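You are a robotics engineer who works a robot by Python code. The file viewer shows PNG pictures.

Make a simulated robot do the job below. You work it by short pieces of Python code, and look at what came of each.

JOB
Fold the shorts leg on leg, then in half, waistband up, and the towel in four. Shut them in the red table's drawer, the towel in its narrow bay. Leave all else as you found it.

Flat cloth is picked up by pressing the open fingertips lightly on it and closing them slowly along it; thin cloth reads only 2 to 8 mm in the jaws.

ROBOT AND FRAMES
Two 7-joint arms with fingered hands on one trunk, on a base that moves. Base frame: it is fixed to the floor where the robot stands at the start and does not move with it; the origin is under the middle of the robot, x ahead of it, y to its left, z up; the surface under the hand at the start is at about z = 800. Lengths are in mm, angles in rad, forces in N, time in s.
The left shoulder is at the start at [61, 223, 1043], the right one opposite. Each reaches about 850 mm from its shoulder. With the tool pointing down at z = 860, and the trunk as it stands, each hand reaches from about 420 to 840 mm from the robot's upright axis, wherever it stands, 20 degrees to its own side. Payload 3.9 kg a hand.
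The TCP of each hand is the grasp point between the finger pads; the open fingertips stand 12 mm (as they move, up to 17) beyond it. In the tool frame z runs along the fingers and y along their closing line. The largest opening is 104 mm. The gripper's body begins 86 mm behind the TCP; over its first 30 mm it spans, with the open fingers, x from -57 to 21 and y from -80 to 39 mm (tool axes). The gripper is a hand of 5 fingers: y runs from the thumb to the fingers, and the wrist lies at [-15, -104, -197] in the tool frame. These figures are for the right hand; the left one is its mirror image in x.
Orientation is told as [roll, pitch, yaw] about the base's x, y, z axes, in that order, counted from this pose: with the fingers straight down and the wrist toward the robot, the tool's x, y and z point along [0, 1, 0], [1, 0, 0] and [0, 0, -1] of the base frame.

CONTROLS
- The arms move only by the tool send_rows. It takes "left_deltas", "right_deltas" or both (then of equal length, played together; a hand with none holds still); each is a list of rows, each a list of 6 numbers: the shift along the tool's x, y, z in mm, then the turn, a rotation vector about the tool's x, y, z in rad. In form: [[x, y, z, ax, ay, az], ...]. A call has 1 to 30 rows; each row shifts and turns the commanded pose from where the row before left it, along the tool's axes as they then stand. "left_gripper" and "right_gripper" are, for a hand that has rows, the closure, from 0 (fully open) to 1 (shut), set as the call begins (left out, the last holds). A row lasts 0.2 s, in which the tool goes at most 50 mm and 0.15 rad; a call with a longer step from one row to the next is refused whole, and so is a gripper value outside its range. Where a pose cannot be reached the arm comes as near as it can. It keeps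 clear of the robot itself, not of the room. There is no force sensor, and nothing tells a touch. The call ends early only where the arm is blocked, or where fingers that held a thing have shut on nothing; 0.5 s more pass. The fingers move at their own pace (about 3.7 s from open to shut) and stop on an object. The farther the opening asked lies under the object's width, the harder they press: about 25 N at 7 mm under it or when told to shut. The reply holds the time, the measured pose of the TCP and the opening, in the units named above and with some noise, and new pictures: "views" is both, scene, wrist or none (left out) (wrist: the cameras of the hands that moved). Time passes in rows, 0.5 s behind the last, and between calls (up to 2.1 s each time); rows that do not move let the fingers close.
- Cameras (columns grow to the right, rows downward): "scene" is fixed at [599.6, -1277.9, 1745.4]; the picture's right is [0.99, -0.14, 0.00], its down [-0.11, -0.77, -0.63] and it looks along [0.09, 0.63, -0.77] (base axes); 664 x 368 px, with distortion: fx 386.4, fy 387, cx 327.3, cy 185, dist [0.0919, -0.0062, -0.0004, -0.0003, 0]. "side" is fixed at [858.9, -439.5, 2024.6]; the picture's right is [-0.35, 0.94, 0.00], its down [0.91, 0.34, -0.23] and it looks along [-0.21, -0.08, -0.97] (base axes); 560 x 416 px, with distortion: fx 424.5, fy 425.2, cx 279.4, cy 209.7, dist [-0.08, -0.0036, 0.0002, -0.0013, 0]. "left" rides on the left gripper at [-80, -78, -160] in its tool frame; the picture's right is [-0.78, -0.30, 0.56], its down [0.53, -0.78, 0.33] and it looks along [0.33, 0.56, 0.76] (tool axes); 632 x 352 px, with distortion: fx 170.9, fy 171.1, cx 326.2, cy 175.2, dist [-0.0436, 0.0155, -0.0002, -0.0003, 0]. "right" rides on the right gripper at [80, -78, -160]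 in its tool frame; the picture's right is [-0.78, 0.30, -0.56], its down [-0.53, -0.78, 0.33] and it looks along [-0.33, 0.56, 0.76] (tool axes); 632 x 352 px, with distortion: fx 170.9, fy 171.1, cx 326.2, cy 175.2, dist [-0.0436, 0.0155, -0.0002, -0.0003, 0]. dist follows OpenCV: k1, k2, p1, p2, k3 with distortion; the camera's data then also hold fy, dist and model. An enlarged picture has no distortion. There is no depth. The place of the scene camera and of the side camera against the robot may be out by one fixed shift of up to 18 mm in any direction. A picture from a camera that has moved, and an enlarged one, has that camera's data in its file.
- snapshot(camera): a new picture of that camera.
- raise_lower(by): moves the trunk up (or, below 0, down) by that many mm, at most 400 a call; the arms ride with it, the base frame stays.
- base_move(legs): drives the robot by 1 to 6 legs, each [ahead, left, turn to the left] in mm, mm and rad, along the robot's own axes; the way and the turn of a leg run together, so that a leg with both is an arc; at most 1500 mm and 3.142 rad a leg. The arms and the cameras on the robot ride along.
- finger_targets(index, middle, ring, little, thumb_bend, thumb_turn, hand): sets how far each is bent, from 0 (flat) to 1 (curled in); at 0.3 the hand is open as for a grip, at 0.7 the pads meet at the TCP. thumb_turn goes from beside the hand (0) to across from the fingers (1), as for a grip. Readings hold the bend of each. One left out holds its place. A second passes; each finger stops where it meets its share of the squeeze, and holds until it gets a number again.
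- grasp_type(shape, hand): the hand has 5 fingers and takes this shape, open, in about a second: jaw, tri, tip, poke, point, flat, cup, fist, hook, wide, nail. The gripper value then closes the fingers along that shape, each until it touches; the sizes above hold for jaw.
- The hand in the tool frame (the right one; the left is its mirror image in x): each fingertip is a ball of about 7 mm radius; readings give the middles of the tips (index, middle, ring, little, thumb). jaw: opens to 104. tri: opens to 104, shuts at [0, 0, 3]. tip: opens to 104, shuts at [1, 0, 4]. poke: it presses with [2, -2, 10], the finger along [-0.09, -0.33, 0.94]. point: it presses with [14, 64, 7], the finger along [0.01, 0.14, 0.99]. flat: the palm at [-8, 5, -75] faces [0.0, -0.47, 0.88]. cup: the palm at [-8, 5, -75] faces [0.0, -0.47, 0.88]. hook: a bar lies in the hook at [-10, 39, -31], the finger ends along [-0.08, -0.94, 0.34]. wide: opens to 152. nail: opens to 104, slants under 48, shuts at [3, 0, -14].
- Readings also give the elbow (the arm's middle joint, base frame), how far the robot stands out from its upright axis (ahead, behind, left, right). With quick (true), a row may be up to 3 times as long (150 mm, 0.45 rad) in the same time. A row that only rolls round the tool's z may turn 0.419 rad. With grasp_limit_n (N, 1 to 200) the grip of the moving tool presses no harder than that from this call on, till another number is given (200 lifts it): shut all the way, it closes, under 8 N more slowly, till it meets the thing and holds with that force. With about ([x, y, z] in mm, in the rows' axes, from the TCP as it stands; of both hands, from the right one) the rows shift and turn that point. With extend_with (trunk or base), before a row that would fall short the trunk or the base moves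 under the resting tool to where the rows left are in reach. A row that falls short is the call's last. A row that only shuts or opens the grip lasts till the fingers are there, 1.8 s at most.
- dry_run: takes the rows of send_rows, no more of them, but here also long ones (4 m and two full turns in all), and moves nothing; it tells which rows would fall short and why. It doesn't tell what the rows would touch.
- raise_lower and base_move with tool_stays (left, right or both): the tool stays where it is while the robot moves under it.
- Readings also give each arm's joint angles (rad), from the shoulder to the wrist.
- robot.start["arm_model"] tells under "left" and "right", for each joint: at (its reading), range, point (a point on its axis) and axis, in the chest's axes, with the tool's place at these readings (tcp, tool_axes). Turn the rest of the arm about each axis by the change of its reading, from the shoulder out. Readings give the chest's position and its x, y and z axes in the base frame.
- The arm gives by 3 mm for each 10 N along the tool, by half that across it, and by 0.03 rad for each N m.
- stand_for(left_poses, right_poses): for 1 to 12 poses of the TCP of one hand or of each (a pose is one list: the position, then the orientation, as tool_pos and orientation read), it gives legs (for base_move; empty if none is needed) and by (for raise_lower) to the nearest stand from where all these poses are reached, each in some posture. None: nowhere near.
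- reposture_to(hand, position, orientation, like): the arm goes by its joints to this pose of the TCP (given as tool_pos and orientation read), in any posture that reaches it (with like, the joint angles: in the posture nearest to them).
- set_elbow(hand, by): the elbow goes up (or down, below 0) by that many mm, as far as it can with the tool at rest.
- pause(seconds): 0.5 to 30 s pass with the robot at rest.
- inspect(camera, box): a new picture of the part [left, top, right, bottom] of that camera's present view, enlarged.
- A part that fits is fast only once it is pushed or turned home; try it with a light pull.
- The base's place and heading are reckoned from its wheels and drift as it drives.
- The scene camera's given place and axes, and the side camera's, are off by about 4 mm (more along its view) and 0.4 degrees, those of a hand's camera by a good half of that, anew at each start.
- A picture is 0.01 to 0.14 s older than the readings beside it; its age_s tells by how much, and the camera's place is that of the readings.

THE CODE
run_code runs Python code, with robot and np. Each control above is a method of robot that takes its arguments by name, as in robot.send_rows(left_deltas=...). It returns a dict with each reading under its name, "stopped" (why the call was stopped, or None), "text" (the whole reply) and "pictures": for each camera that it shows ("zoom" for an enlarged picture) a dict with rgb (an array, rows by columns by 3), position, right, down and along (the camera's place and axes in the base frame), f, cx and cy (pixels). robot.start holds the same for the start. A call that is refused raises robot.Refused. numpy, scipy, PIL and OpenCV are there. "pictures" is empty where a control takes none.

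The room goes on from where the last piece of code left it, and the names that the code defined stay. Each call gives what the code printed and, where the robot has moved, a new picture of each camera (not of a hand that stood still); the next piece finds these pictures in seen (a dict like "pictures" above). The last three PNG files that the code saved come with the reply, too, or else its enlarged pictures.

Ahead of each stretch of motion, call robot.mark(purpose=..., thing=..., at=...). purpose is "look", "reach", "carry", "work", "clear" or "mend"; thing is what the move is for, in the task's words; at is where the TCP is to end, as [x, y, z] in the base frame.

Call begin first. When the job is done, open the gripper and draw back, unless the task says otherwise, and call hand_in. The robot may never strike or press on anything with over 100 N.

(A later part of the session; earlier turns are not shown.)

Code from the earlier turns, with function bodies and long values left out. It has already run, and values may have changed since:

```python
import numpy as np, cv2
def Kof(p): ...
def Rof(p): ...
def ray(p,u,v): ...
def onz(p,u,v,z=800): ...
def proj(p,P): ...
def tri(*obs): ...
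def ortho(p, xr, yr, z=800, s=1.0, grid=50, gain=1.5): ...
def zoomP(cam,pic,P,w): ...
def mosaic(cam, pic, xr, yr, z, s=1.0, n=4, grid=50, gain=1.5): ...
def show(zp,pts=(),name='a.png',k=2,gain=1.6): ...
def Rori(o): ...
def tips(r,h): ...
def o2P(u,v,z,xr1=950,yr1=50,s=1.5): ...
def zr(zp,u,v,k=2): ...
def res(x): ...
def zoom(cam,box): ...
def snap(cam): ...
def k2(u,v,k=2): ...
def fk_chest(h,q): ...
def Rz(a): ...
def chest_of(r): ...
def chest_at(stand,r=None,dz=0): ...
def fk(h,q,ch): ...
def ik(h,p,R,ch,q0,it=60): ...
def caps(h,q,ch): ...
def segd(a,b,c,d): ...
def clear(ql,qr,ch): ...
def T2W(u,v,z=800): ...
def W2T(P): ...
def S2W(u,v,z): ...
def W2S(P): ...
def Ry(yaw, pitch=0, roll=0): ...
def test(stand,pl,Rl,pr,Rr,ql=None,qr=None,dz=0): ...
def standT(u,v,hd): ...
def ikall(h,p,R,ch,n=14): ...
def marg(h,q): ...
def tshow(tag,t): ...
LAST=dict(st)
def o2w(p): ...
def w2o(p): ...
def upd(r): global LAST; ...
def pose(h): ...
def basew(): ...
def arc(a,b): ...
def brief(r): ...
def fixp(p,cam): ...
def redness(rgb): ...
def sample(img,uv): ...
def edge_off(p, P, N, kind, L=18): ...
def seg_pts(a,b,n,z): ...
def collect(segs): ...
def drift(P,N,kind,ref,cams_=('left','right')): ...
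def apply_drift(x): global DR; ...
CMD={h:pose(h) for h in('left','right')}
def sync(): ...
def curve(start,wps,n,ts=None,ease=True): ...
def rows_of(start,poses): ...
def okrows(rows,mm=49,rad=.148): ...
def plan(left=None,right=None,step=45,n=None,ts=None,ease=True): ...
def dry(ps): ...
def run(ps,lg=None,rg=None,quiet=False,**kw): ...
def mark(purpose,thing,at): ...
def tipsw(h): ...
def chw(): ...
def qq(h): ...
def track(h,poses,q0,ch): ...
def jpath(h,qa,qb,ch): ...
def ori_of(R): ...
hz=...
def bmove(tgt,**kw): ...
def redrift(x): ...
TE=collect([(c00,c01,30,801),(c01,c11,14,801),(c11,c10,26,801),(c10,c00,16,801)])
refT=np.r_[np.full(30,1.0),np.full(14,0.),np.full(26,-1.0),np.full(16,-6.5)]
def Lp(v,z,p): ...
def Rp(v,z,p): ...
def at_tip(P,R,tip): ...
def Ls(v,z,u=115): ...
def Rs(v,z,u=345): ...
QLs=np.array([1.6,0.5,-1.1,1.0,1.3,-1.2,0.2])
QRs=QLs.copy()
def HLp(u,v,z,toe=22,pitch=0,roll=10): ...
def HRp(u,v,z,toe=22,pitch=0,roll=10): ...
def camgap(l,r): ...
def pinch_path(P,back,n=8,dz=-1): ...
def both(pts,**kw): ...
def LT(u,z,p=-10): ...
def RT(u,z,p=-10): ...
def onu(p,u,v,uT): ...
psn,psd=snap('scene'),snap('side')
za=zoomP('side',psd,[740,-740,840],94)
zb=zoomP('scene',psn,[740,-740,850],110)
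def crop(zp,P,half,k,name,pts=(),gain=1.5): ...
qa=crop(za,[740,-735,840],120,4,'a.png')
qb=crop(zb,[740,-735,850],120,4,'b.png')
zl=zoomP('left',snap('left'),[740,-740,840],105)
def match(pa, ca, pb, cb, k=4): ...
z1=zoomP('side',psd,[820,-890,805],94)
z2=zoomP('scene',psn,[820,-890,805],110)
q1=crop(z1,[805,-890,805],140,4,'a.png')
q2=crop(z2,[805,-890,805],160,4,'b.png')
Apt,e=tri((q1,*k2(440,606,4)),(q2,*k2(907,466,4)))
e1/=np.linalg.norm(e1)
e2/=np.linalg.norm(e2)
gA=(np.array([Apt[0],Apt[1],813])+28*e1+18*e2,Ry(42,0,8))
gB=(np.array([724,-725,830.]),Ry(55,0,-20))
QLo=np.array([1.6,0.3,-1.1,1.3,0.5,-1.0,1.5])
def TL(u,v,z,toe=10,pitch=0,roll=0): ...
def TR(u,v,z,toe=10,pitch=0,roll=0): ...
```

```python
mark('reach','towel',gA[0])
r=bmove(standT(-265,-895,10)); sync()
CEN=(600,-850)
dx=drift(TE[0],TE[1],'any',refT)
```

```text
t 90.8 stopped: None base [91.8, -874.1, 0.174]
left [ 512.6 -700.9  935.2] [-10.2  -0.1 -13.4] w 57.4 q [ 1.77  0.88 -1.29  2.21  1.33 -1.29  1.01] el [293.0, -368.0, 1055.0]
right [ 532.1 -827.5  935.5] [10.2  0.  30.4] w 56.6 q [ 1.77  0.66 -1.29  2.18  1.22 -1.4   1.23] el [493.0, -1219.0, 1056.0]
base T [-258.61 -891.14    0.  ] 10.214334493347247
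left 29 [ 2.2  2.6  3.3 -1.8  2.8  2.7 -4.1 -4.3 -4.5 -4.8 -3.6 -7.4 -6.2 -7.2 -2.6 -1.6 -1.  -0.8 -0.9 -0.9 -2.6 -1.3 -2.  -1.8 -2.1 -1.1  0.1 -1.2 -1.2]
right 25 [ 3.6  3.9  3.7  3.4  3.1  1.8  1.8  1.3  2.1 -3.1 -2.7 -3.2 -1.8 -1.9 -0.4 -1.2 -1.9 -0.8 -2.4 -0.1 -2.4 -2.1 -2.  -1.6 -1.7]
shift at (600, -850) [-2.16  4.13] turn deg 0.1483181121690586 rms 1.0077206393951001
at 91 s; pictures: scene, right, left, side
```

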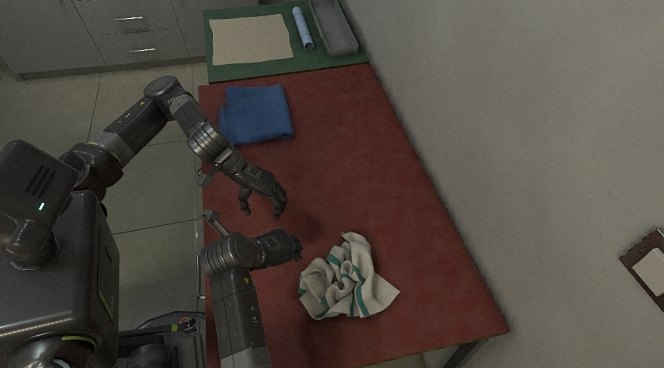

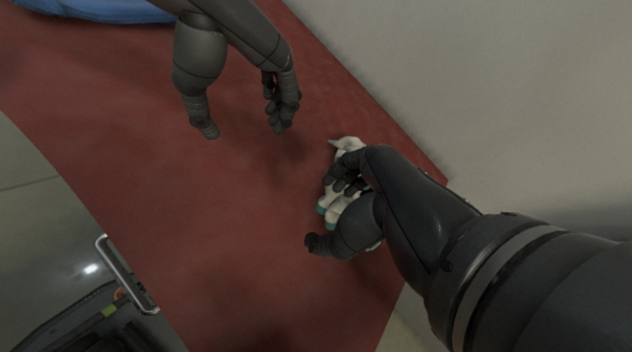

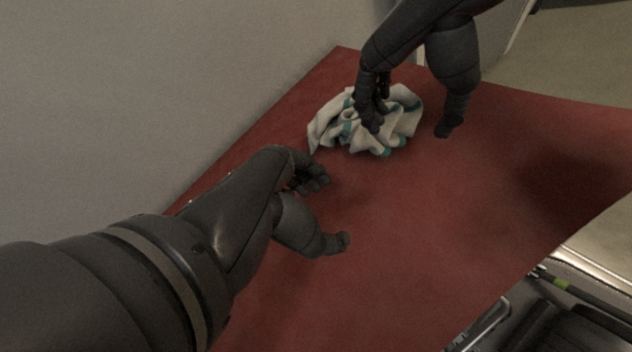

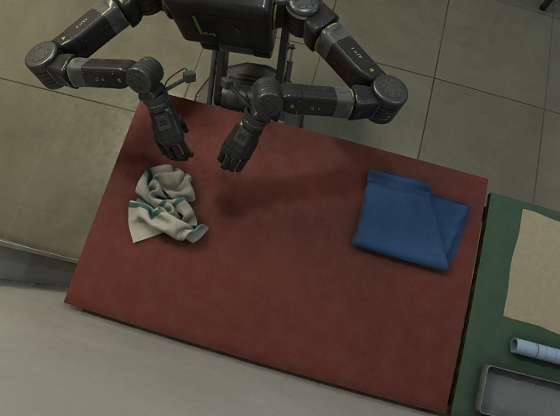

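```python
apply_drift(dx); sync()
EDGE=[(715,-702.5,812),(711.3,-713.3,819.6),(712.9,-721.4,829.2),(721.7,-725,839),(732.1,-728.4,845.6),(741.6,-733.6,850.7),(768,-728,805)]
zl=zoomP('left',snap('left'),[730,-770,830],105); show(zl,EDGE,'a.png',gain=2)
zr_=zoomP('right',snap('right'),[730,-730,830],105); show(zr_,EDGE,'b.png',gain=1.6)
```

```text
at 91 s; pictures: a.png, b.png
```

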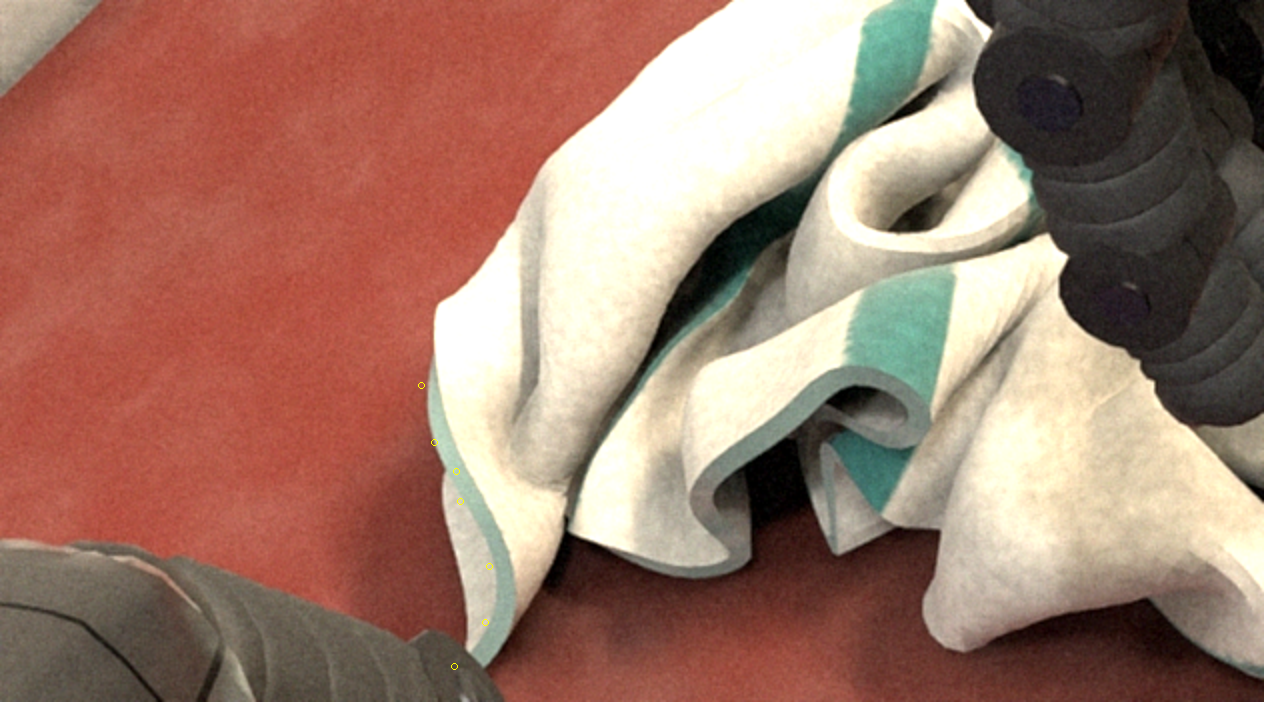

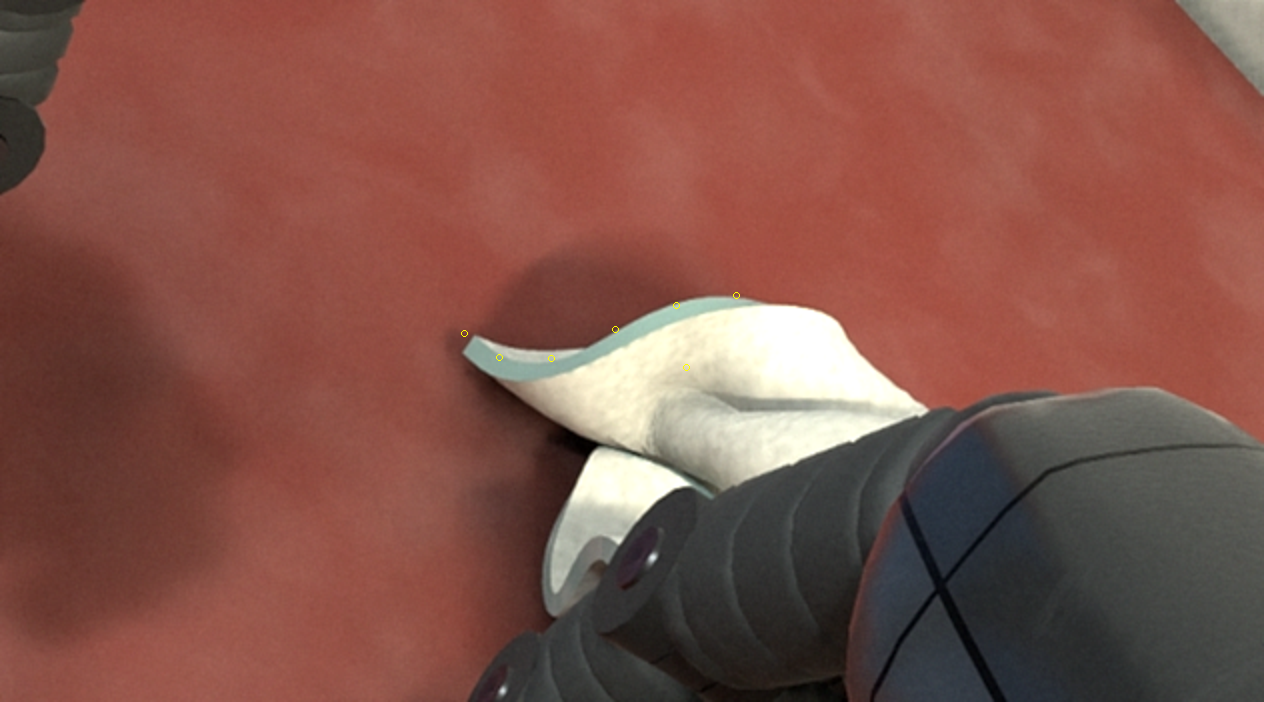

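```python
RB=Ry(48,15,-18); fB=np.array([724,-724.5,825.]); sB=fB+12*RB[:,1]
RA=Ry(41,-2,8); sA=np.array([Apt[0],Apt[1],812.5])+28*e1+15*e2
hB=(sB-50*RB[:,2],RB); hA=(sA+[0,0,55],RA)
print(camgap(hB,hA),camgap((fB,RB),(sA-15*RA[:,1],RA)))
ps=plan(left=[(np.array([640,-670,925.]),Ry(25,8,-15)),hB],right=[(np.array([720,-885,935.]),Ry(38,0,9)),hA],ts=[2,3.2])
t=dry(ps)
if 'every row' in t:
    mark('reach','towel',sA); r=run(ps,lg=.67,rg=.66)
    def tips_at(h,P): return P[0]+np.array(LAST[h+'_fingertips'])@P[1].T
    print(tips_at('left',(sB,RB)).round(1),tips_at('right',(sA,RA)).round(1))
    hz('left',w=150,name='a.png',gain=1.4,pts=list(tips_at('left',(sB,RB)))+EDGE[:1]);hz('right',w=150,name='b.png',gain=1.4,pts=list(tips_at('right',(sA,RA)))+[Apt])
```

```text
88.0 74.0
10 rows: every row is in reach
left fingertips at the last pose, as now bent (base frame): [[748.0, -701.0, 882.0], [736.0, -690.0, 877.0], [724.0, -677.0, 875.0], [711.0, -665.0, 882.0], [696.0, -749.0, 862.0]]
right fingertips at the last pose, as now bent (base frame): [[831.0, -862.0, 863.0], [842.0, -875.0, 861.0], [853.0, -887.0, 863.0], [865.0, -899.0, 872.0], [779.0, -914.0, 866.0]]
t 93.2 stopped: None base [91.9, -874.2, 0.174]
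left [ 712.4 -715.3  874.1] [-17.8 -15.2  47.7] w 34.8 q [ 1.66  0.29 -1.52  1.61  0.52 -1.67  1.97] el [416.0, -516.0, 1018.0]
right [ 801.9 -882.2  867.5] [ 8.   2.2 40.6] w 36.0 q [ 1.64  0.46 -1.25  1.    1.48 -1.14 -0.  ] el [513.0, -1158.0, 1020.0]
left off cmd [ 0.4 -0.6  0.1] [0.25 0.01 0.11]
right off cmd [-0.1 -0.4  0. ] [-0.1   0.15  0.02]
[[ 752.7 -703.4  832.2]
 [ 741.8 -691.2  827.8]
 [ 729.6 -678.   826.3]
 [ 716.2 -666.3  833.7]
 [ 716.1 -734.1  818.4]] [[ 816.4 -860.4  808.2]
 [ 828.2 -873.4  806.2]
 [ 838.5 -885.1  807.1]
 [ 853.5 -896.5  817.2]
 [ 781.8 -898.1  810.1]]
at 93 s; pictures: scene, right, left, side, a.png, b.png
```

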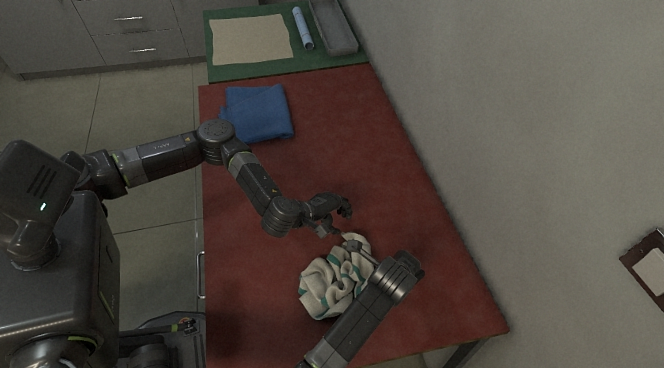

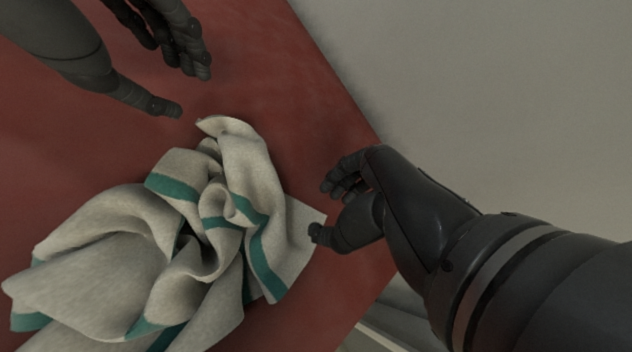

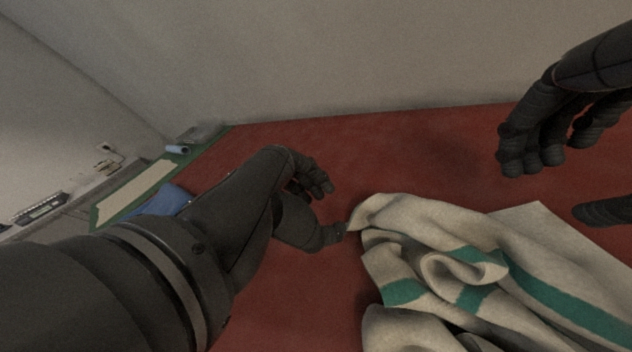

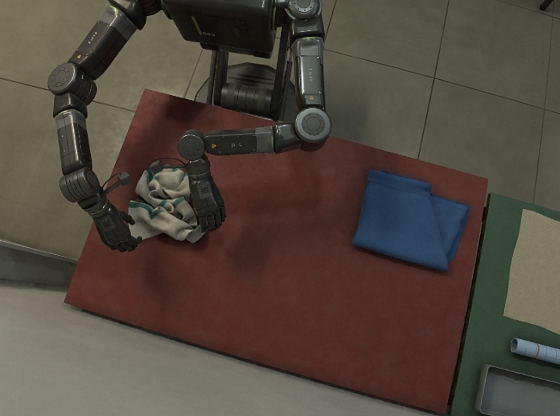

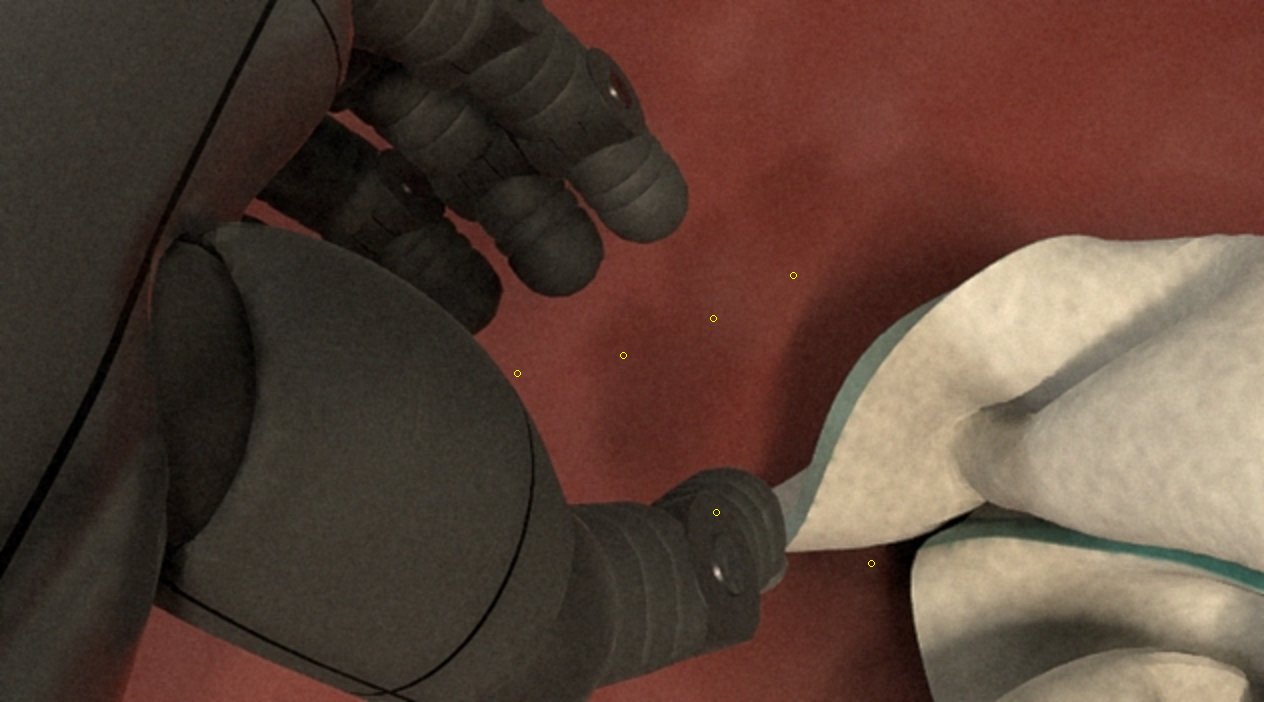

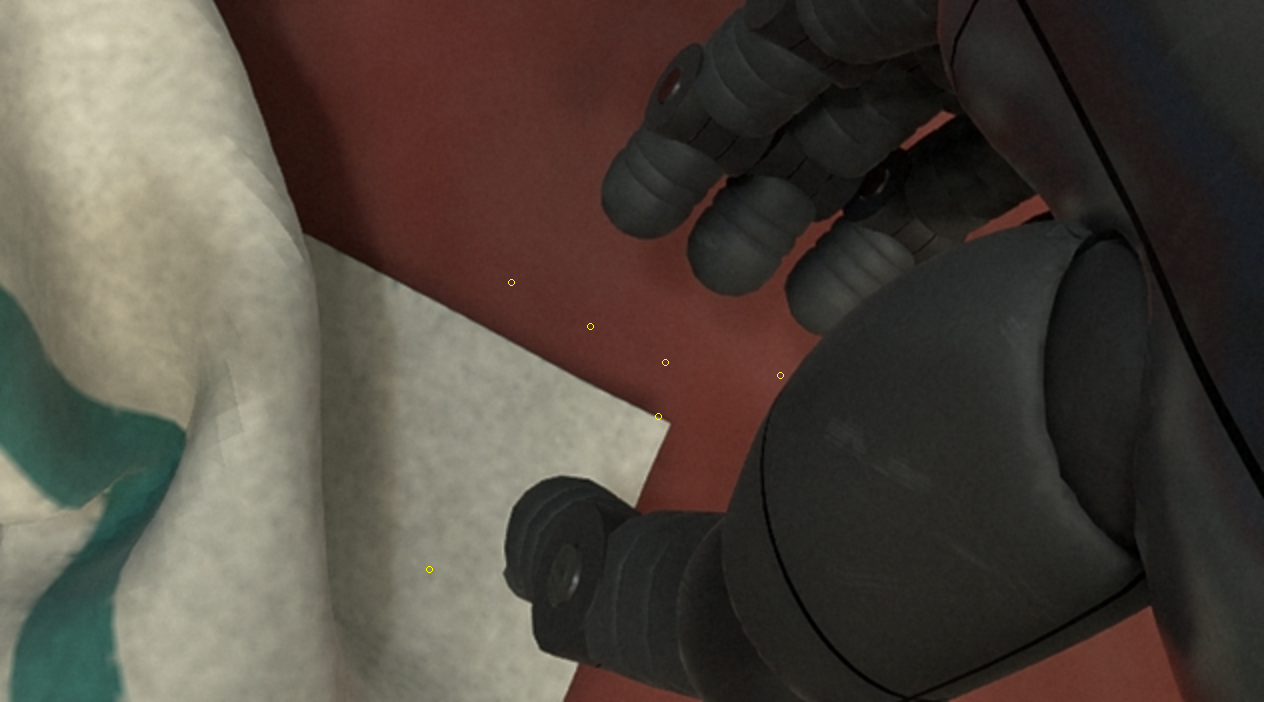

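```python
sB=sB+[-1,-1.5,0]; fB=fB+[-1,-1.5,0]; sA=sA+[0.5,-1.5,0]
ps=plan(left=[(sB,RB)],right=[(sA,RA)],n=6); r=run(ps)
hz('left',w=150,name='c.png',gain=1.4)
pa=pinch_path((sA,RA),14,n=6,dz=-0.5)
pb=[(sB+(fB-sB)*min(1,(i+1)/6),RB) for i in range(8)]
mark('work','towel',pa[-1][0]); r=run({'left':pb,'right':pa},lg=1,rg=1)
hz('left',w=150,name='a.png',gain=1.4);hz('right',w=150,name='b.png',gain=1.6)
```

```text
t 94.9 stopped: None base [91.9, -874.2, 0.174]
left [ 730.4 -717.7  828.9] [-17.9 -15.2  47.6] w 34.8 q [ 1.58  0.25 -1.55  1.5   0.45 -1.58  1.98] el [418.0, -528.0, 992.0]
right [ 803.6 -883.7  815.1] [ 7.9  1.8 40.5] w 36.2 q [ 1.56  0.46 -1.28  0.99  1.47 -1.04 -0.03] el [510.0, -1159.0, 995.0]
left off cmd [-0.4 -0.3  0.8] [ 0.22 -0.03  0.04]
right off cmd [ 1.1 -0.4  2.6] [ 0.08 -0.23 -0.1 ]
t 97.1 stopped: None base [91.9, -874.2, 0.174]
left [ 723.5 -726.3  825.1] [-17.8 -15.2  47.6] w 0.0 q [ 1.58  0.24 -1.56  1.52  0.45 -1.6   2.01] el [420.0, -532.0, 992.0]
right [ 793.3 -892.   815.6] [ 8.   1.9 40.5] w 0.0 q [ 1.55  0.51 -1.28  1.07  1.46 -1.04  0.01] el [505.0, -1175.0, 993.0]
left off cmd [ 0.5 -0.3  0.1] [0.25 0.01 0.05]
right off cmd [1.3 0.4 3.6] [ 0.09 -0.07 -0.1 ]
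at 97 s; pictures: scene, right, left, side, c.png, a.png, b.png
```

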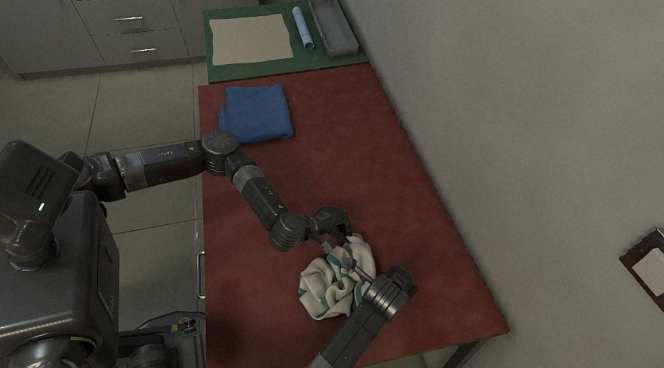

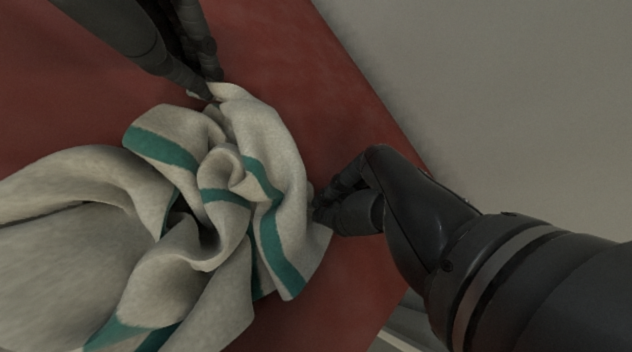

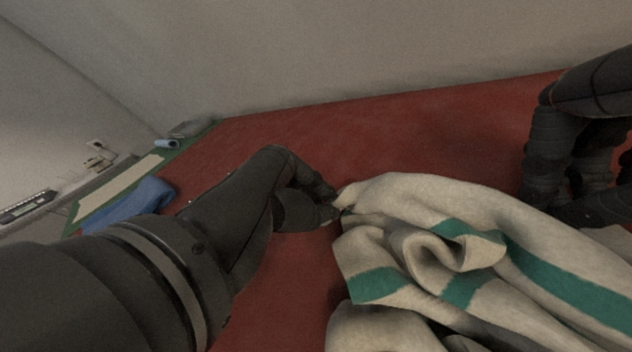

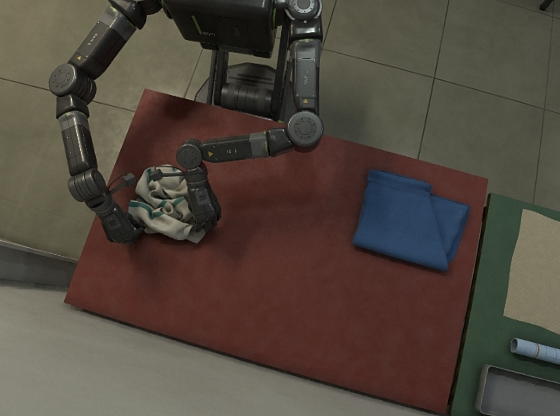

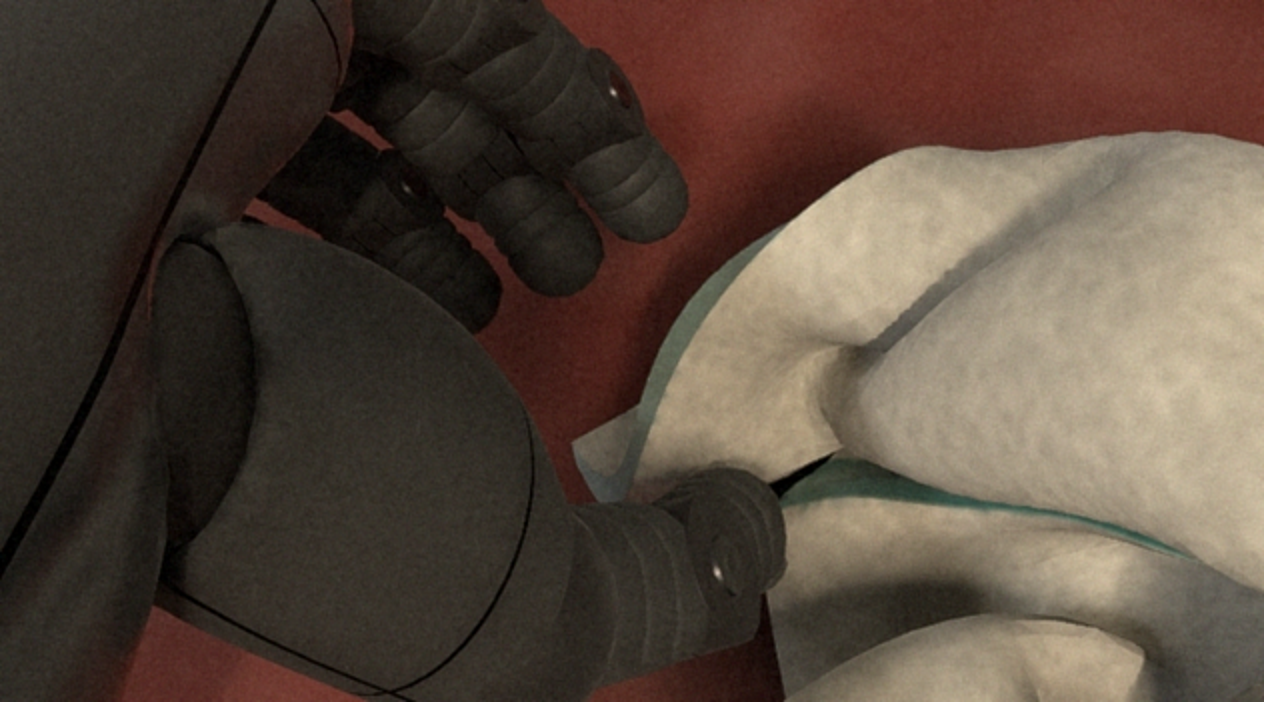

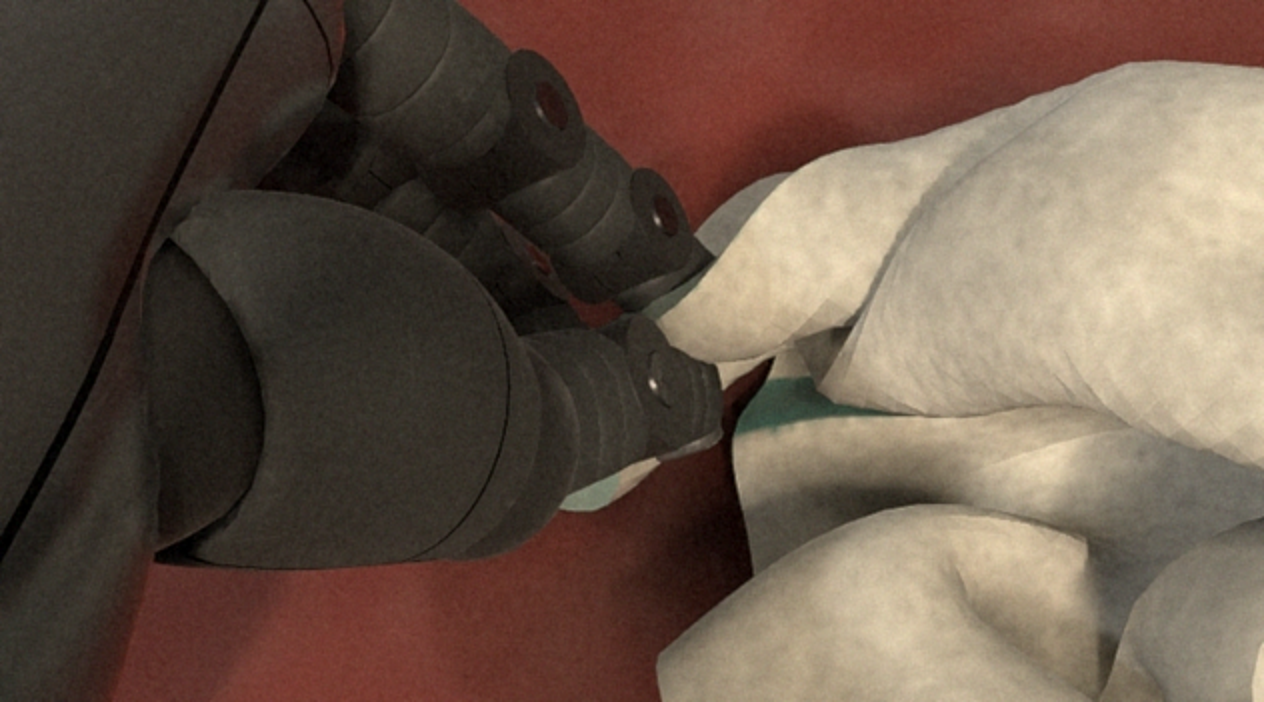

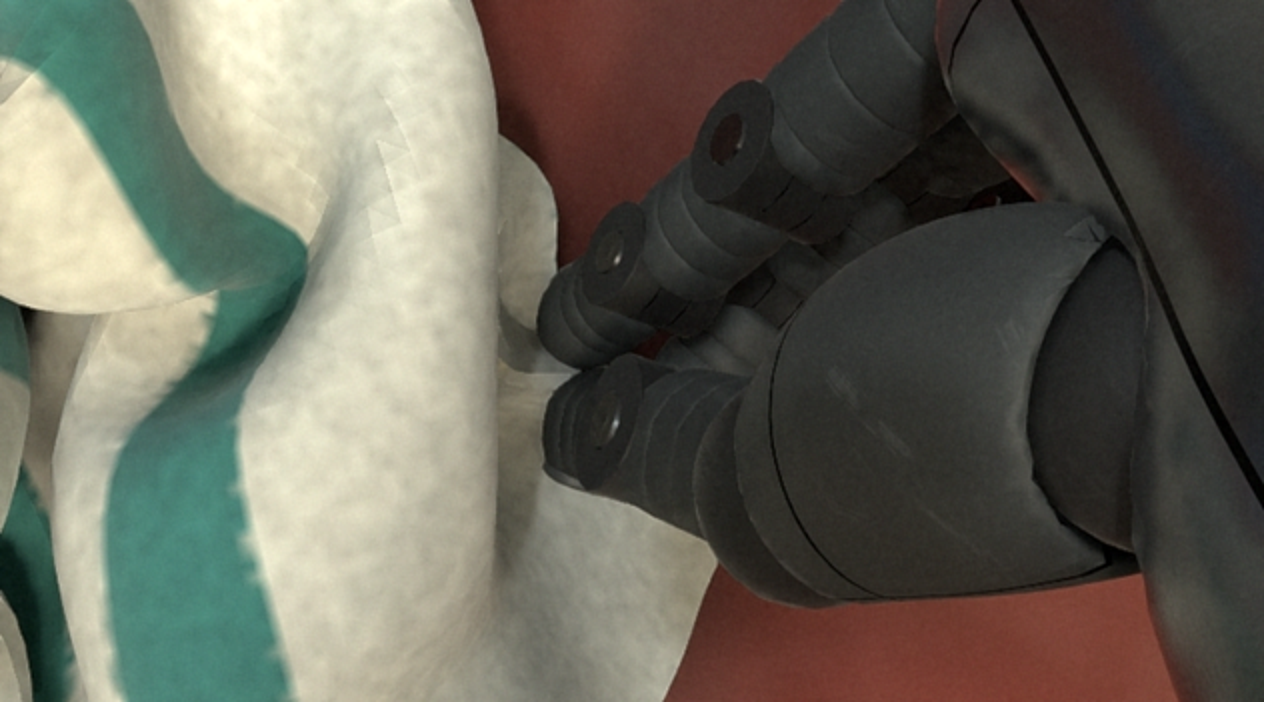

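```python
print(W2T(CMD['left'][0]),W2T(CMD['right'][0]))
ps=plan(left=[(fB+[0,3,45],Ry(42,13,-14)),TL(385,-770,950,toe=-10,pitch=10,roll=6),TL(385,-755,1030,toe=5,pitch=15)],right=[(CMD['right'][0]+[0,0,50],Ry(38,0,7)),TR(415,-975,945,toe=22,pitch=8,roll=4),TR(385,-980,1030,toe=12,pitch=15)],ts=[1.3,2.7,4],n=12)
t=dry(ps)
if 'every row' in t:
    mark('work','towel',ps['right'][-1][0]); r=run(ps)
    hz('left',w=300,name='a.png',gain=1.4);hz('right',w=300,name='b.png',gain=1.5)
    show(zoomP('side',snap('side'),[700,-830,950],170),[],'c.png',gain=1.4)
```

```text
[ 386.77 -799.75  825.  ] [ 440.96 -971.58  812.  ]
12 rows: every row is in reach
left fingertips at the last pose, as now bent (base frame): [[730.0, -697.0, 1027.0], [729.0, -676.0, 1027.0], [725.0, -662.0, 1031.0], [723.0, -647.0, 1043.0], [721.0, -689.0, 1025.0]]
right fingertips at the last pose, as now bent (base frame): [[744.0, -905.0, 1027.0], [750.0, -924.0, 1027.0], [750.0, -940.0, 1030.0], [753.0, -955.0, 1042.0], [735.0, -916.0, 1024.0]]
t 100.4 stopped: None base [91.9, -874.2, 0.174]
left [ 717.3 -682.4 1030.9] [  0.1 -15.2  -0.2] w 0.0 q [ 1.93  0.49 -1.35  1.55  1.02 -1.29  0.91] el [379.0, -457.0, 1103.0]
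right [ 737.4 -906.1 1030.6] [  0.1 -15.3  16.6] w 0.0 q [ 1.88  0.7  -1.28  1.71  1.02 -1.34  0.89] el [485.0, -1232.0, 1086.0]
left off cmd [-0.1 -0.8  0.9] [ 0.11 -0.18  0.19]
right off cmd [ 0.5 -0.4  0.6] [ 0.19 -0.25  0.04]
at 101 s; pictures: scene, right, left, side, a.png, b.png, c.png
```

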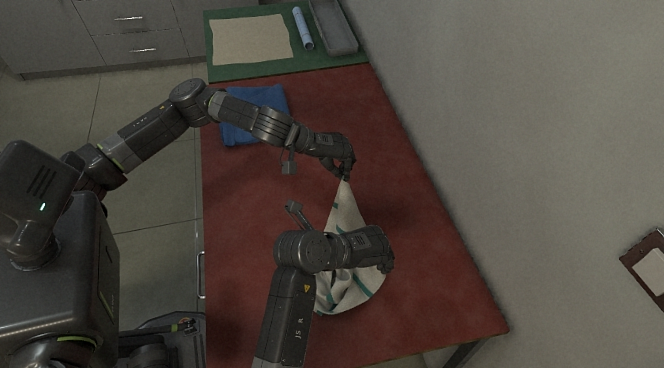

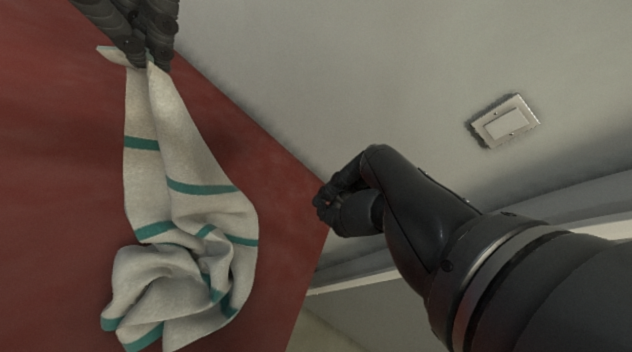

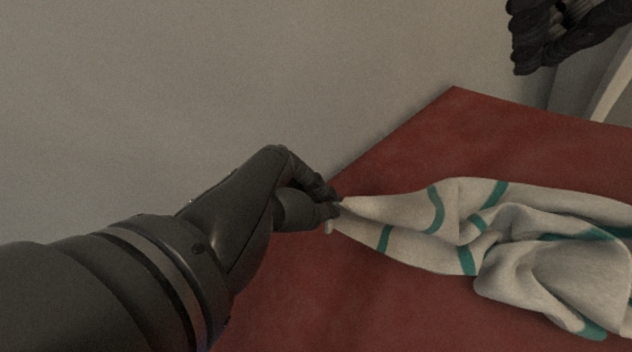

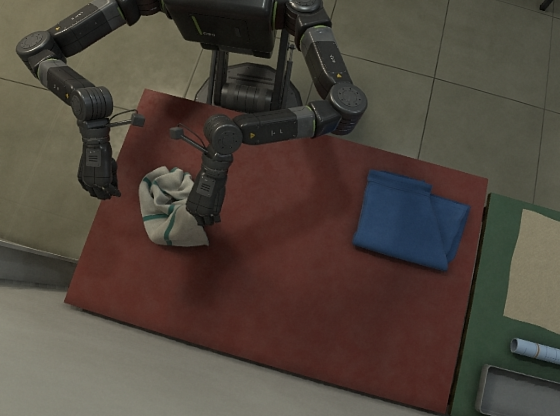

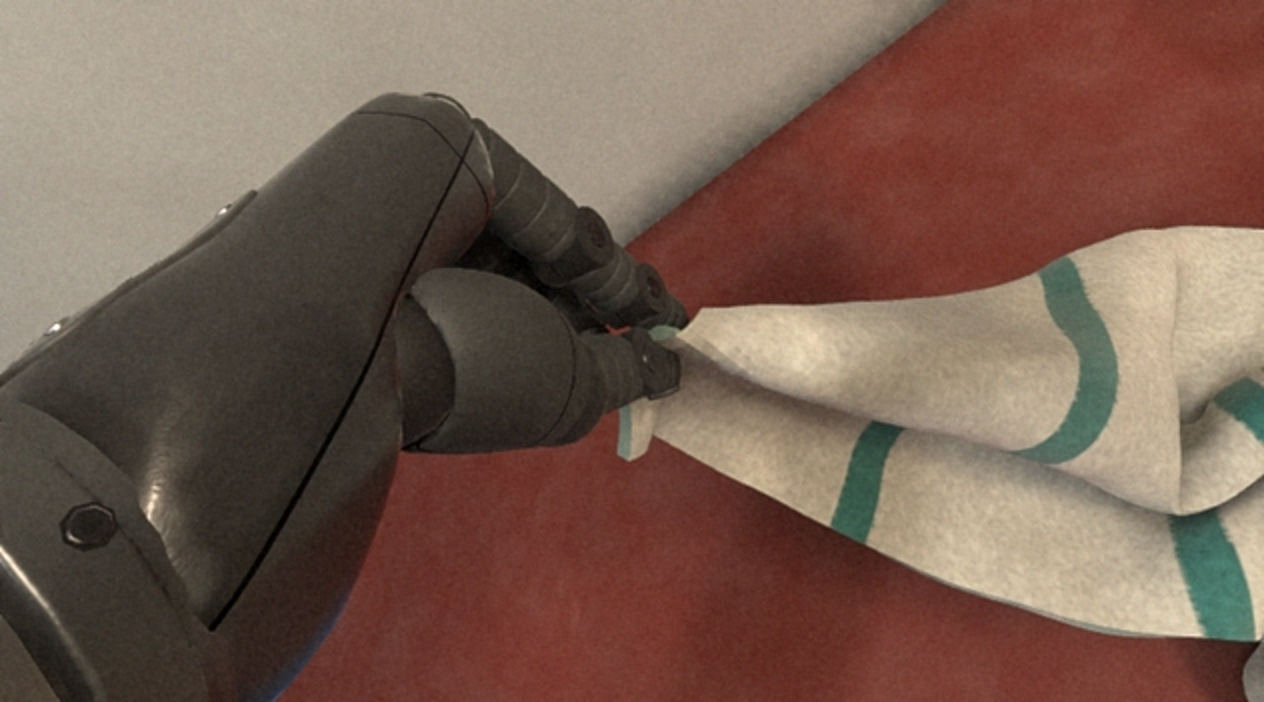

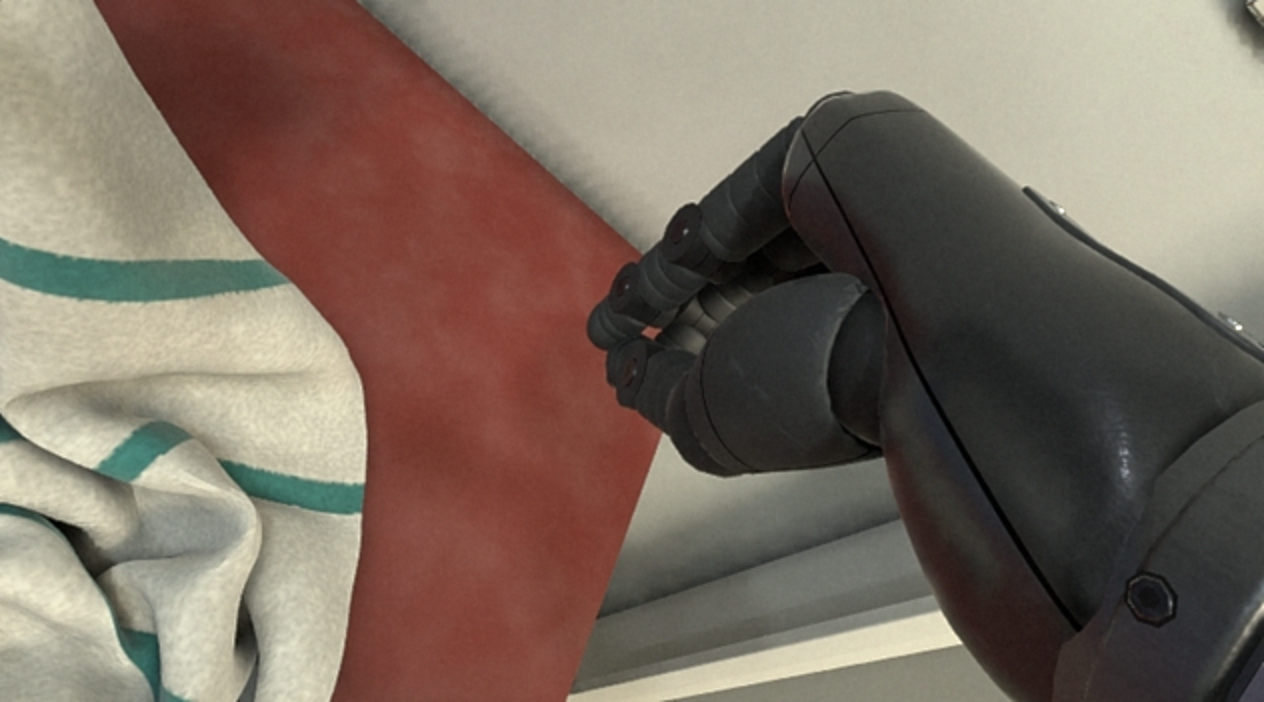

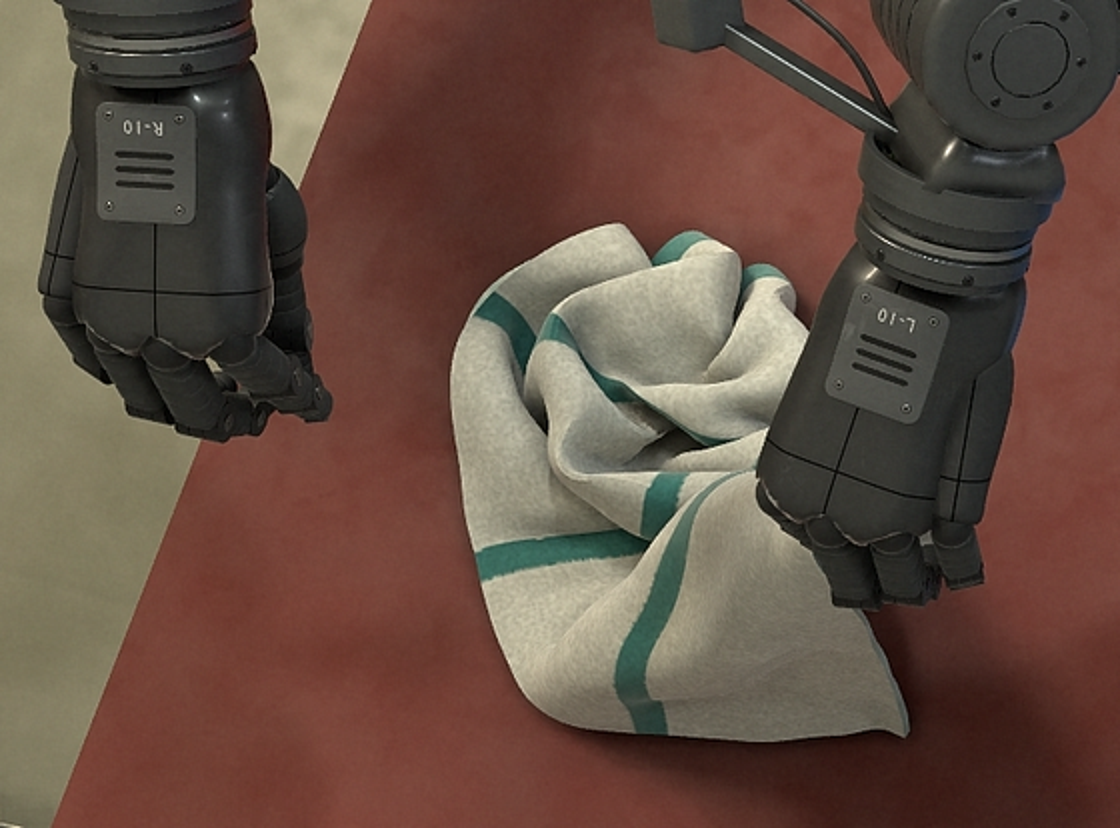

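```python
psd,psn,pr,pl=snap('side'),snap('scene'),snap('right'),snap('left')
za=zoomP('side',psd,[770,-740,860],94); show(za,[],'a.png',gain=1.4)
zb=zoomP('scene',psn,[760,-740,880],170); show(zb,[],'b.png',gain=1.5)
zc=zoomP('right',pr,[760,-730,900],260); show(zc,[],'c.png',gain=1.4)
```

```text
at 101 s; pictures: a.png, b.png, c.png
```

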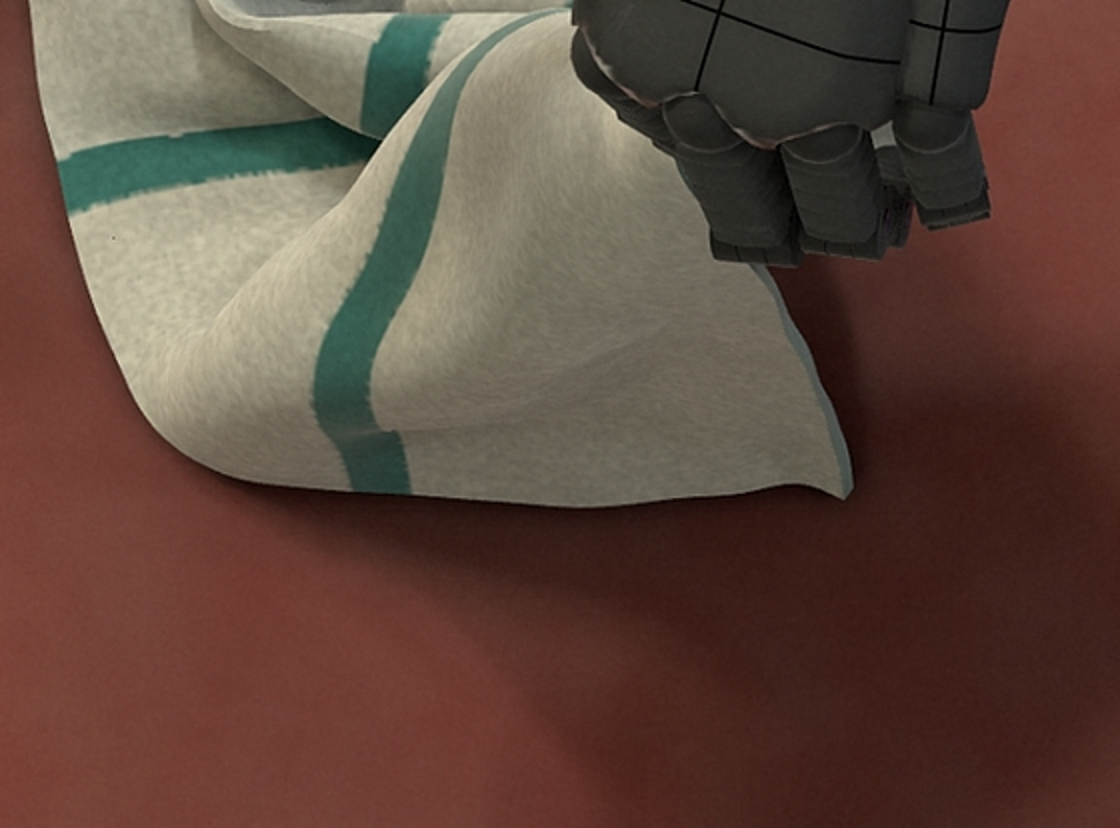

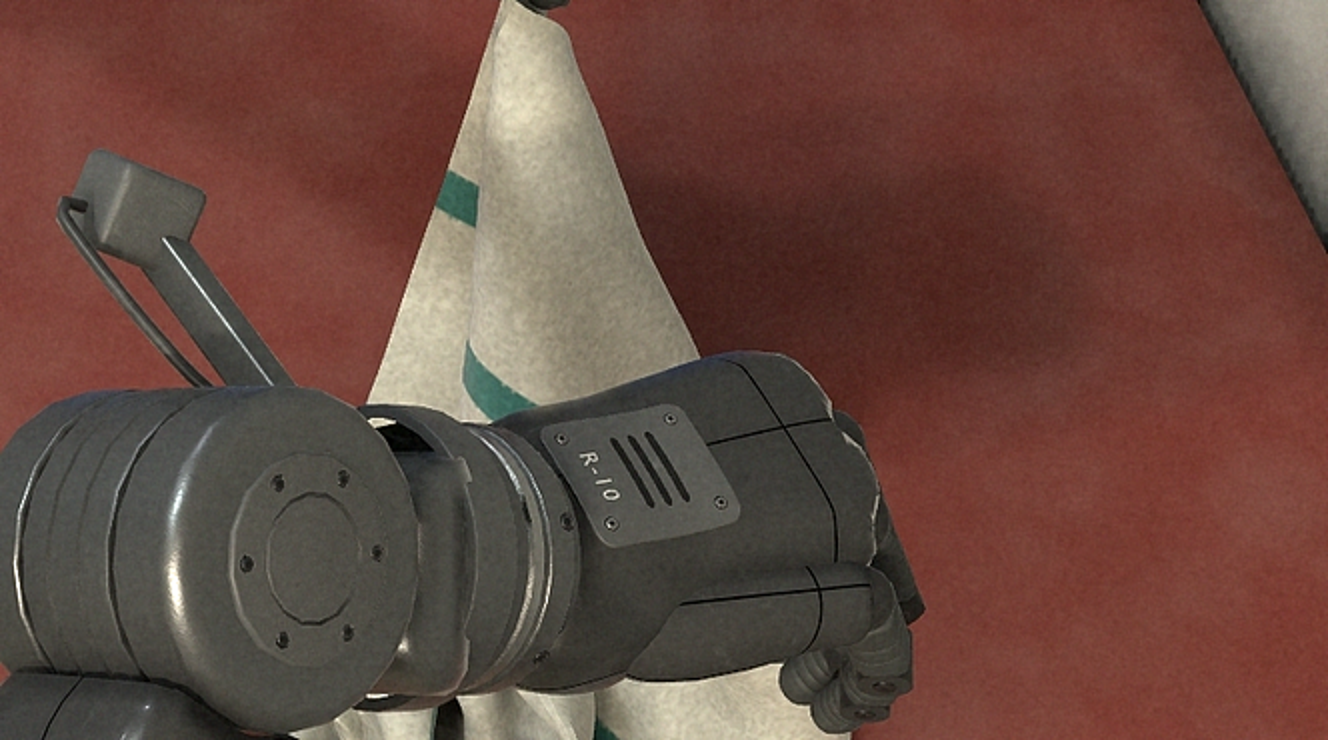

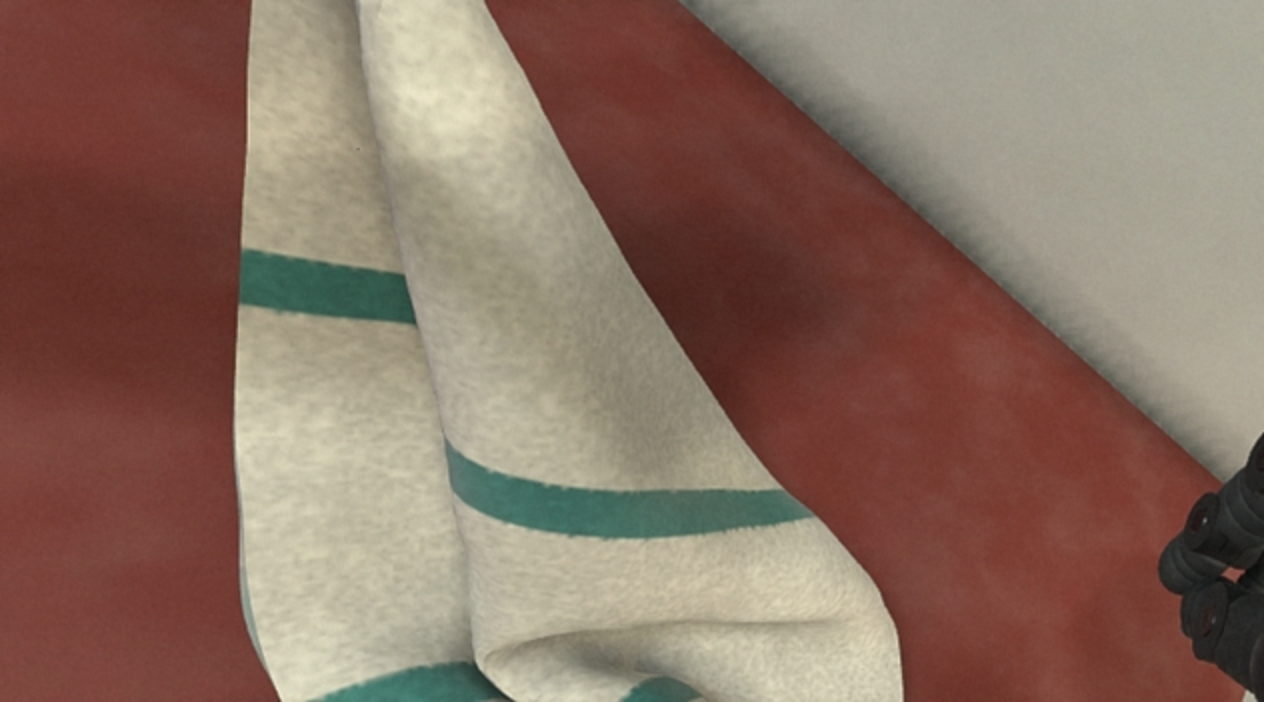

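```python
print('A',onz(za,*k2(845,497),806),onz(za,*k2(845,497),830),'stripe at edge',onz(za,*k2(380,493),804))
ps=plan(left=[(np.array([650,-678,985.]),Ry(8,12,-3)),(np.array([572,-672,895.]),Ry(15,10,-8))],right=[(np.array([775,-860,990.]),Ry(45,5,3)),(np.array([790,-800,920.]),Ry(70,0,6))],ts=[1,2],n=10)
t=dry(ps)
if 'every row' in t:
    mark('mend','towel',ps['right'][-1][0]); r=run(ps,rg=.44)
    psd,psn,pr,pl=snap('side'),snap('scene'),snap('right'),snap('left')
    za=zoomP('side',psd,[740,-740,830],130); show(za,[],'a.png',gain=1.4)
    zb=zoomP('left',pl,[760,-740,820],160); show(zb,[],'b.png',gain=1.5)
    zc=zoomP('right',pr,[780,-750,810],180); show(zc,[],'c.png',gain=1.4)
```

```text
A [ 760.46 -683.69  806.  ] [ 762.23 -678.78  830.  ] stripe at edge [ 799.86 -791.38  804.  ]
10 rows: every row is in reach
left fingertips at the last pose, as now bent (base frame): [[587.0, -686.0, 893.0], [579.0, -667.0, 889.0], [572.0, -652.0, 892.0], [569.0, -636.0, 902.0], [575.0, -681.0, 891.0]]
right fingertips at the last pose, as now bent (base frame): [[791.0, -801.0, 916.0], [808.0, -810.0, 915.0], [824.0, -814.0, 917.0], [839.0, -819.0, 928.0], [796.0, -811.0, 919.0]]
t 104.4 stopped: None base [91.9, -874.2, 0.174]
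left [ 571.8 -671.9  895.6] [ -7.8 -10.   14.5] w 0.0 q [ 1.7   0.76 -1.44  2.21  0.79 -1.5   1.54] el [326.0, -392.0, 1037.0]
right [ 789.9 -800.   920.4] [ 6.   0.1 69.6] w 60.2 q [ 1.77  0.11 -1.13  0.47  1.66 -1.35 -0.68] el [520.0, -1045.0, 1060.0]
left off cmd [-0.2  0.1  0.6] [ 0.19  0.08 -0.07]
right off cmd [-0.1  0.   0.4] [-0.1   0.05  0.01]
at 104 s; pictures: scene, right, left, side, a.png, b.png, c.png
```

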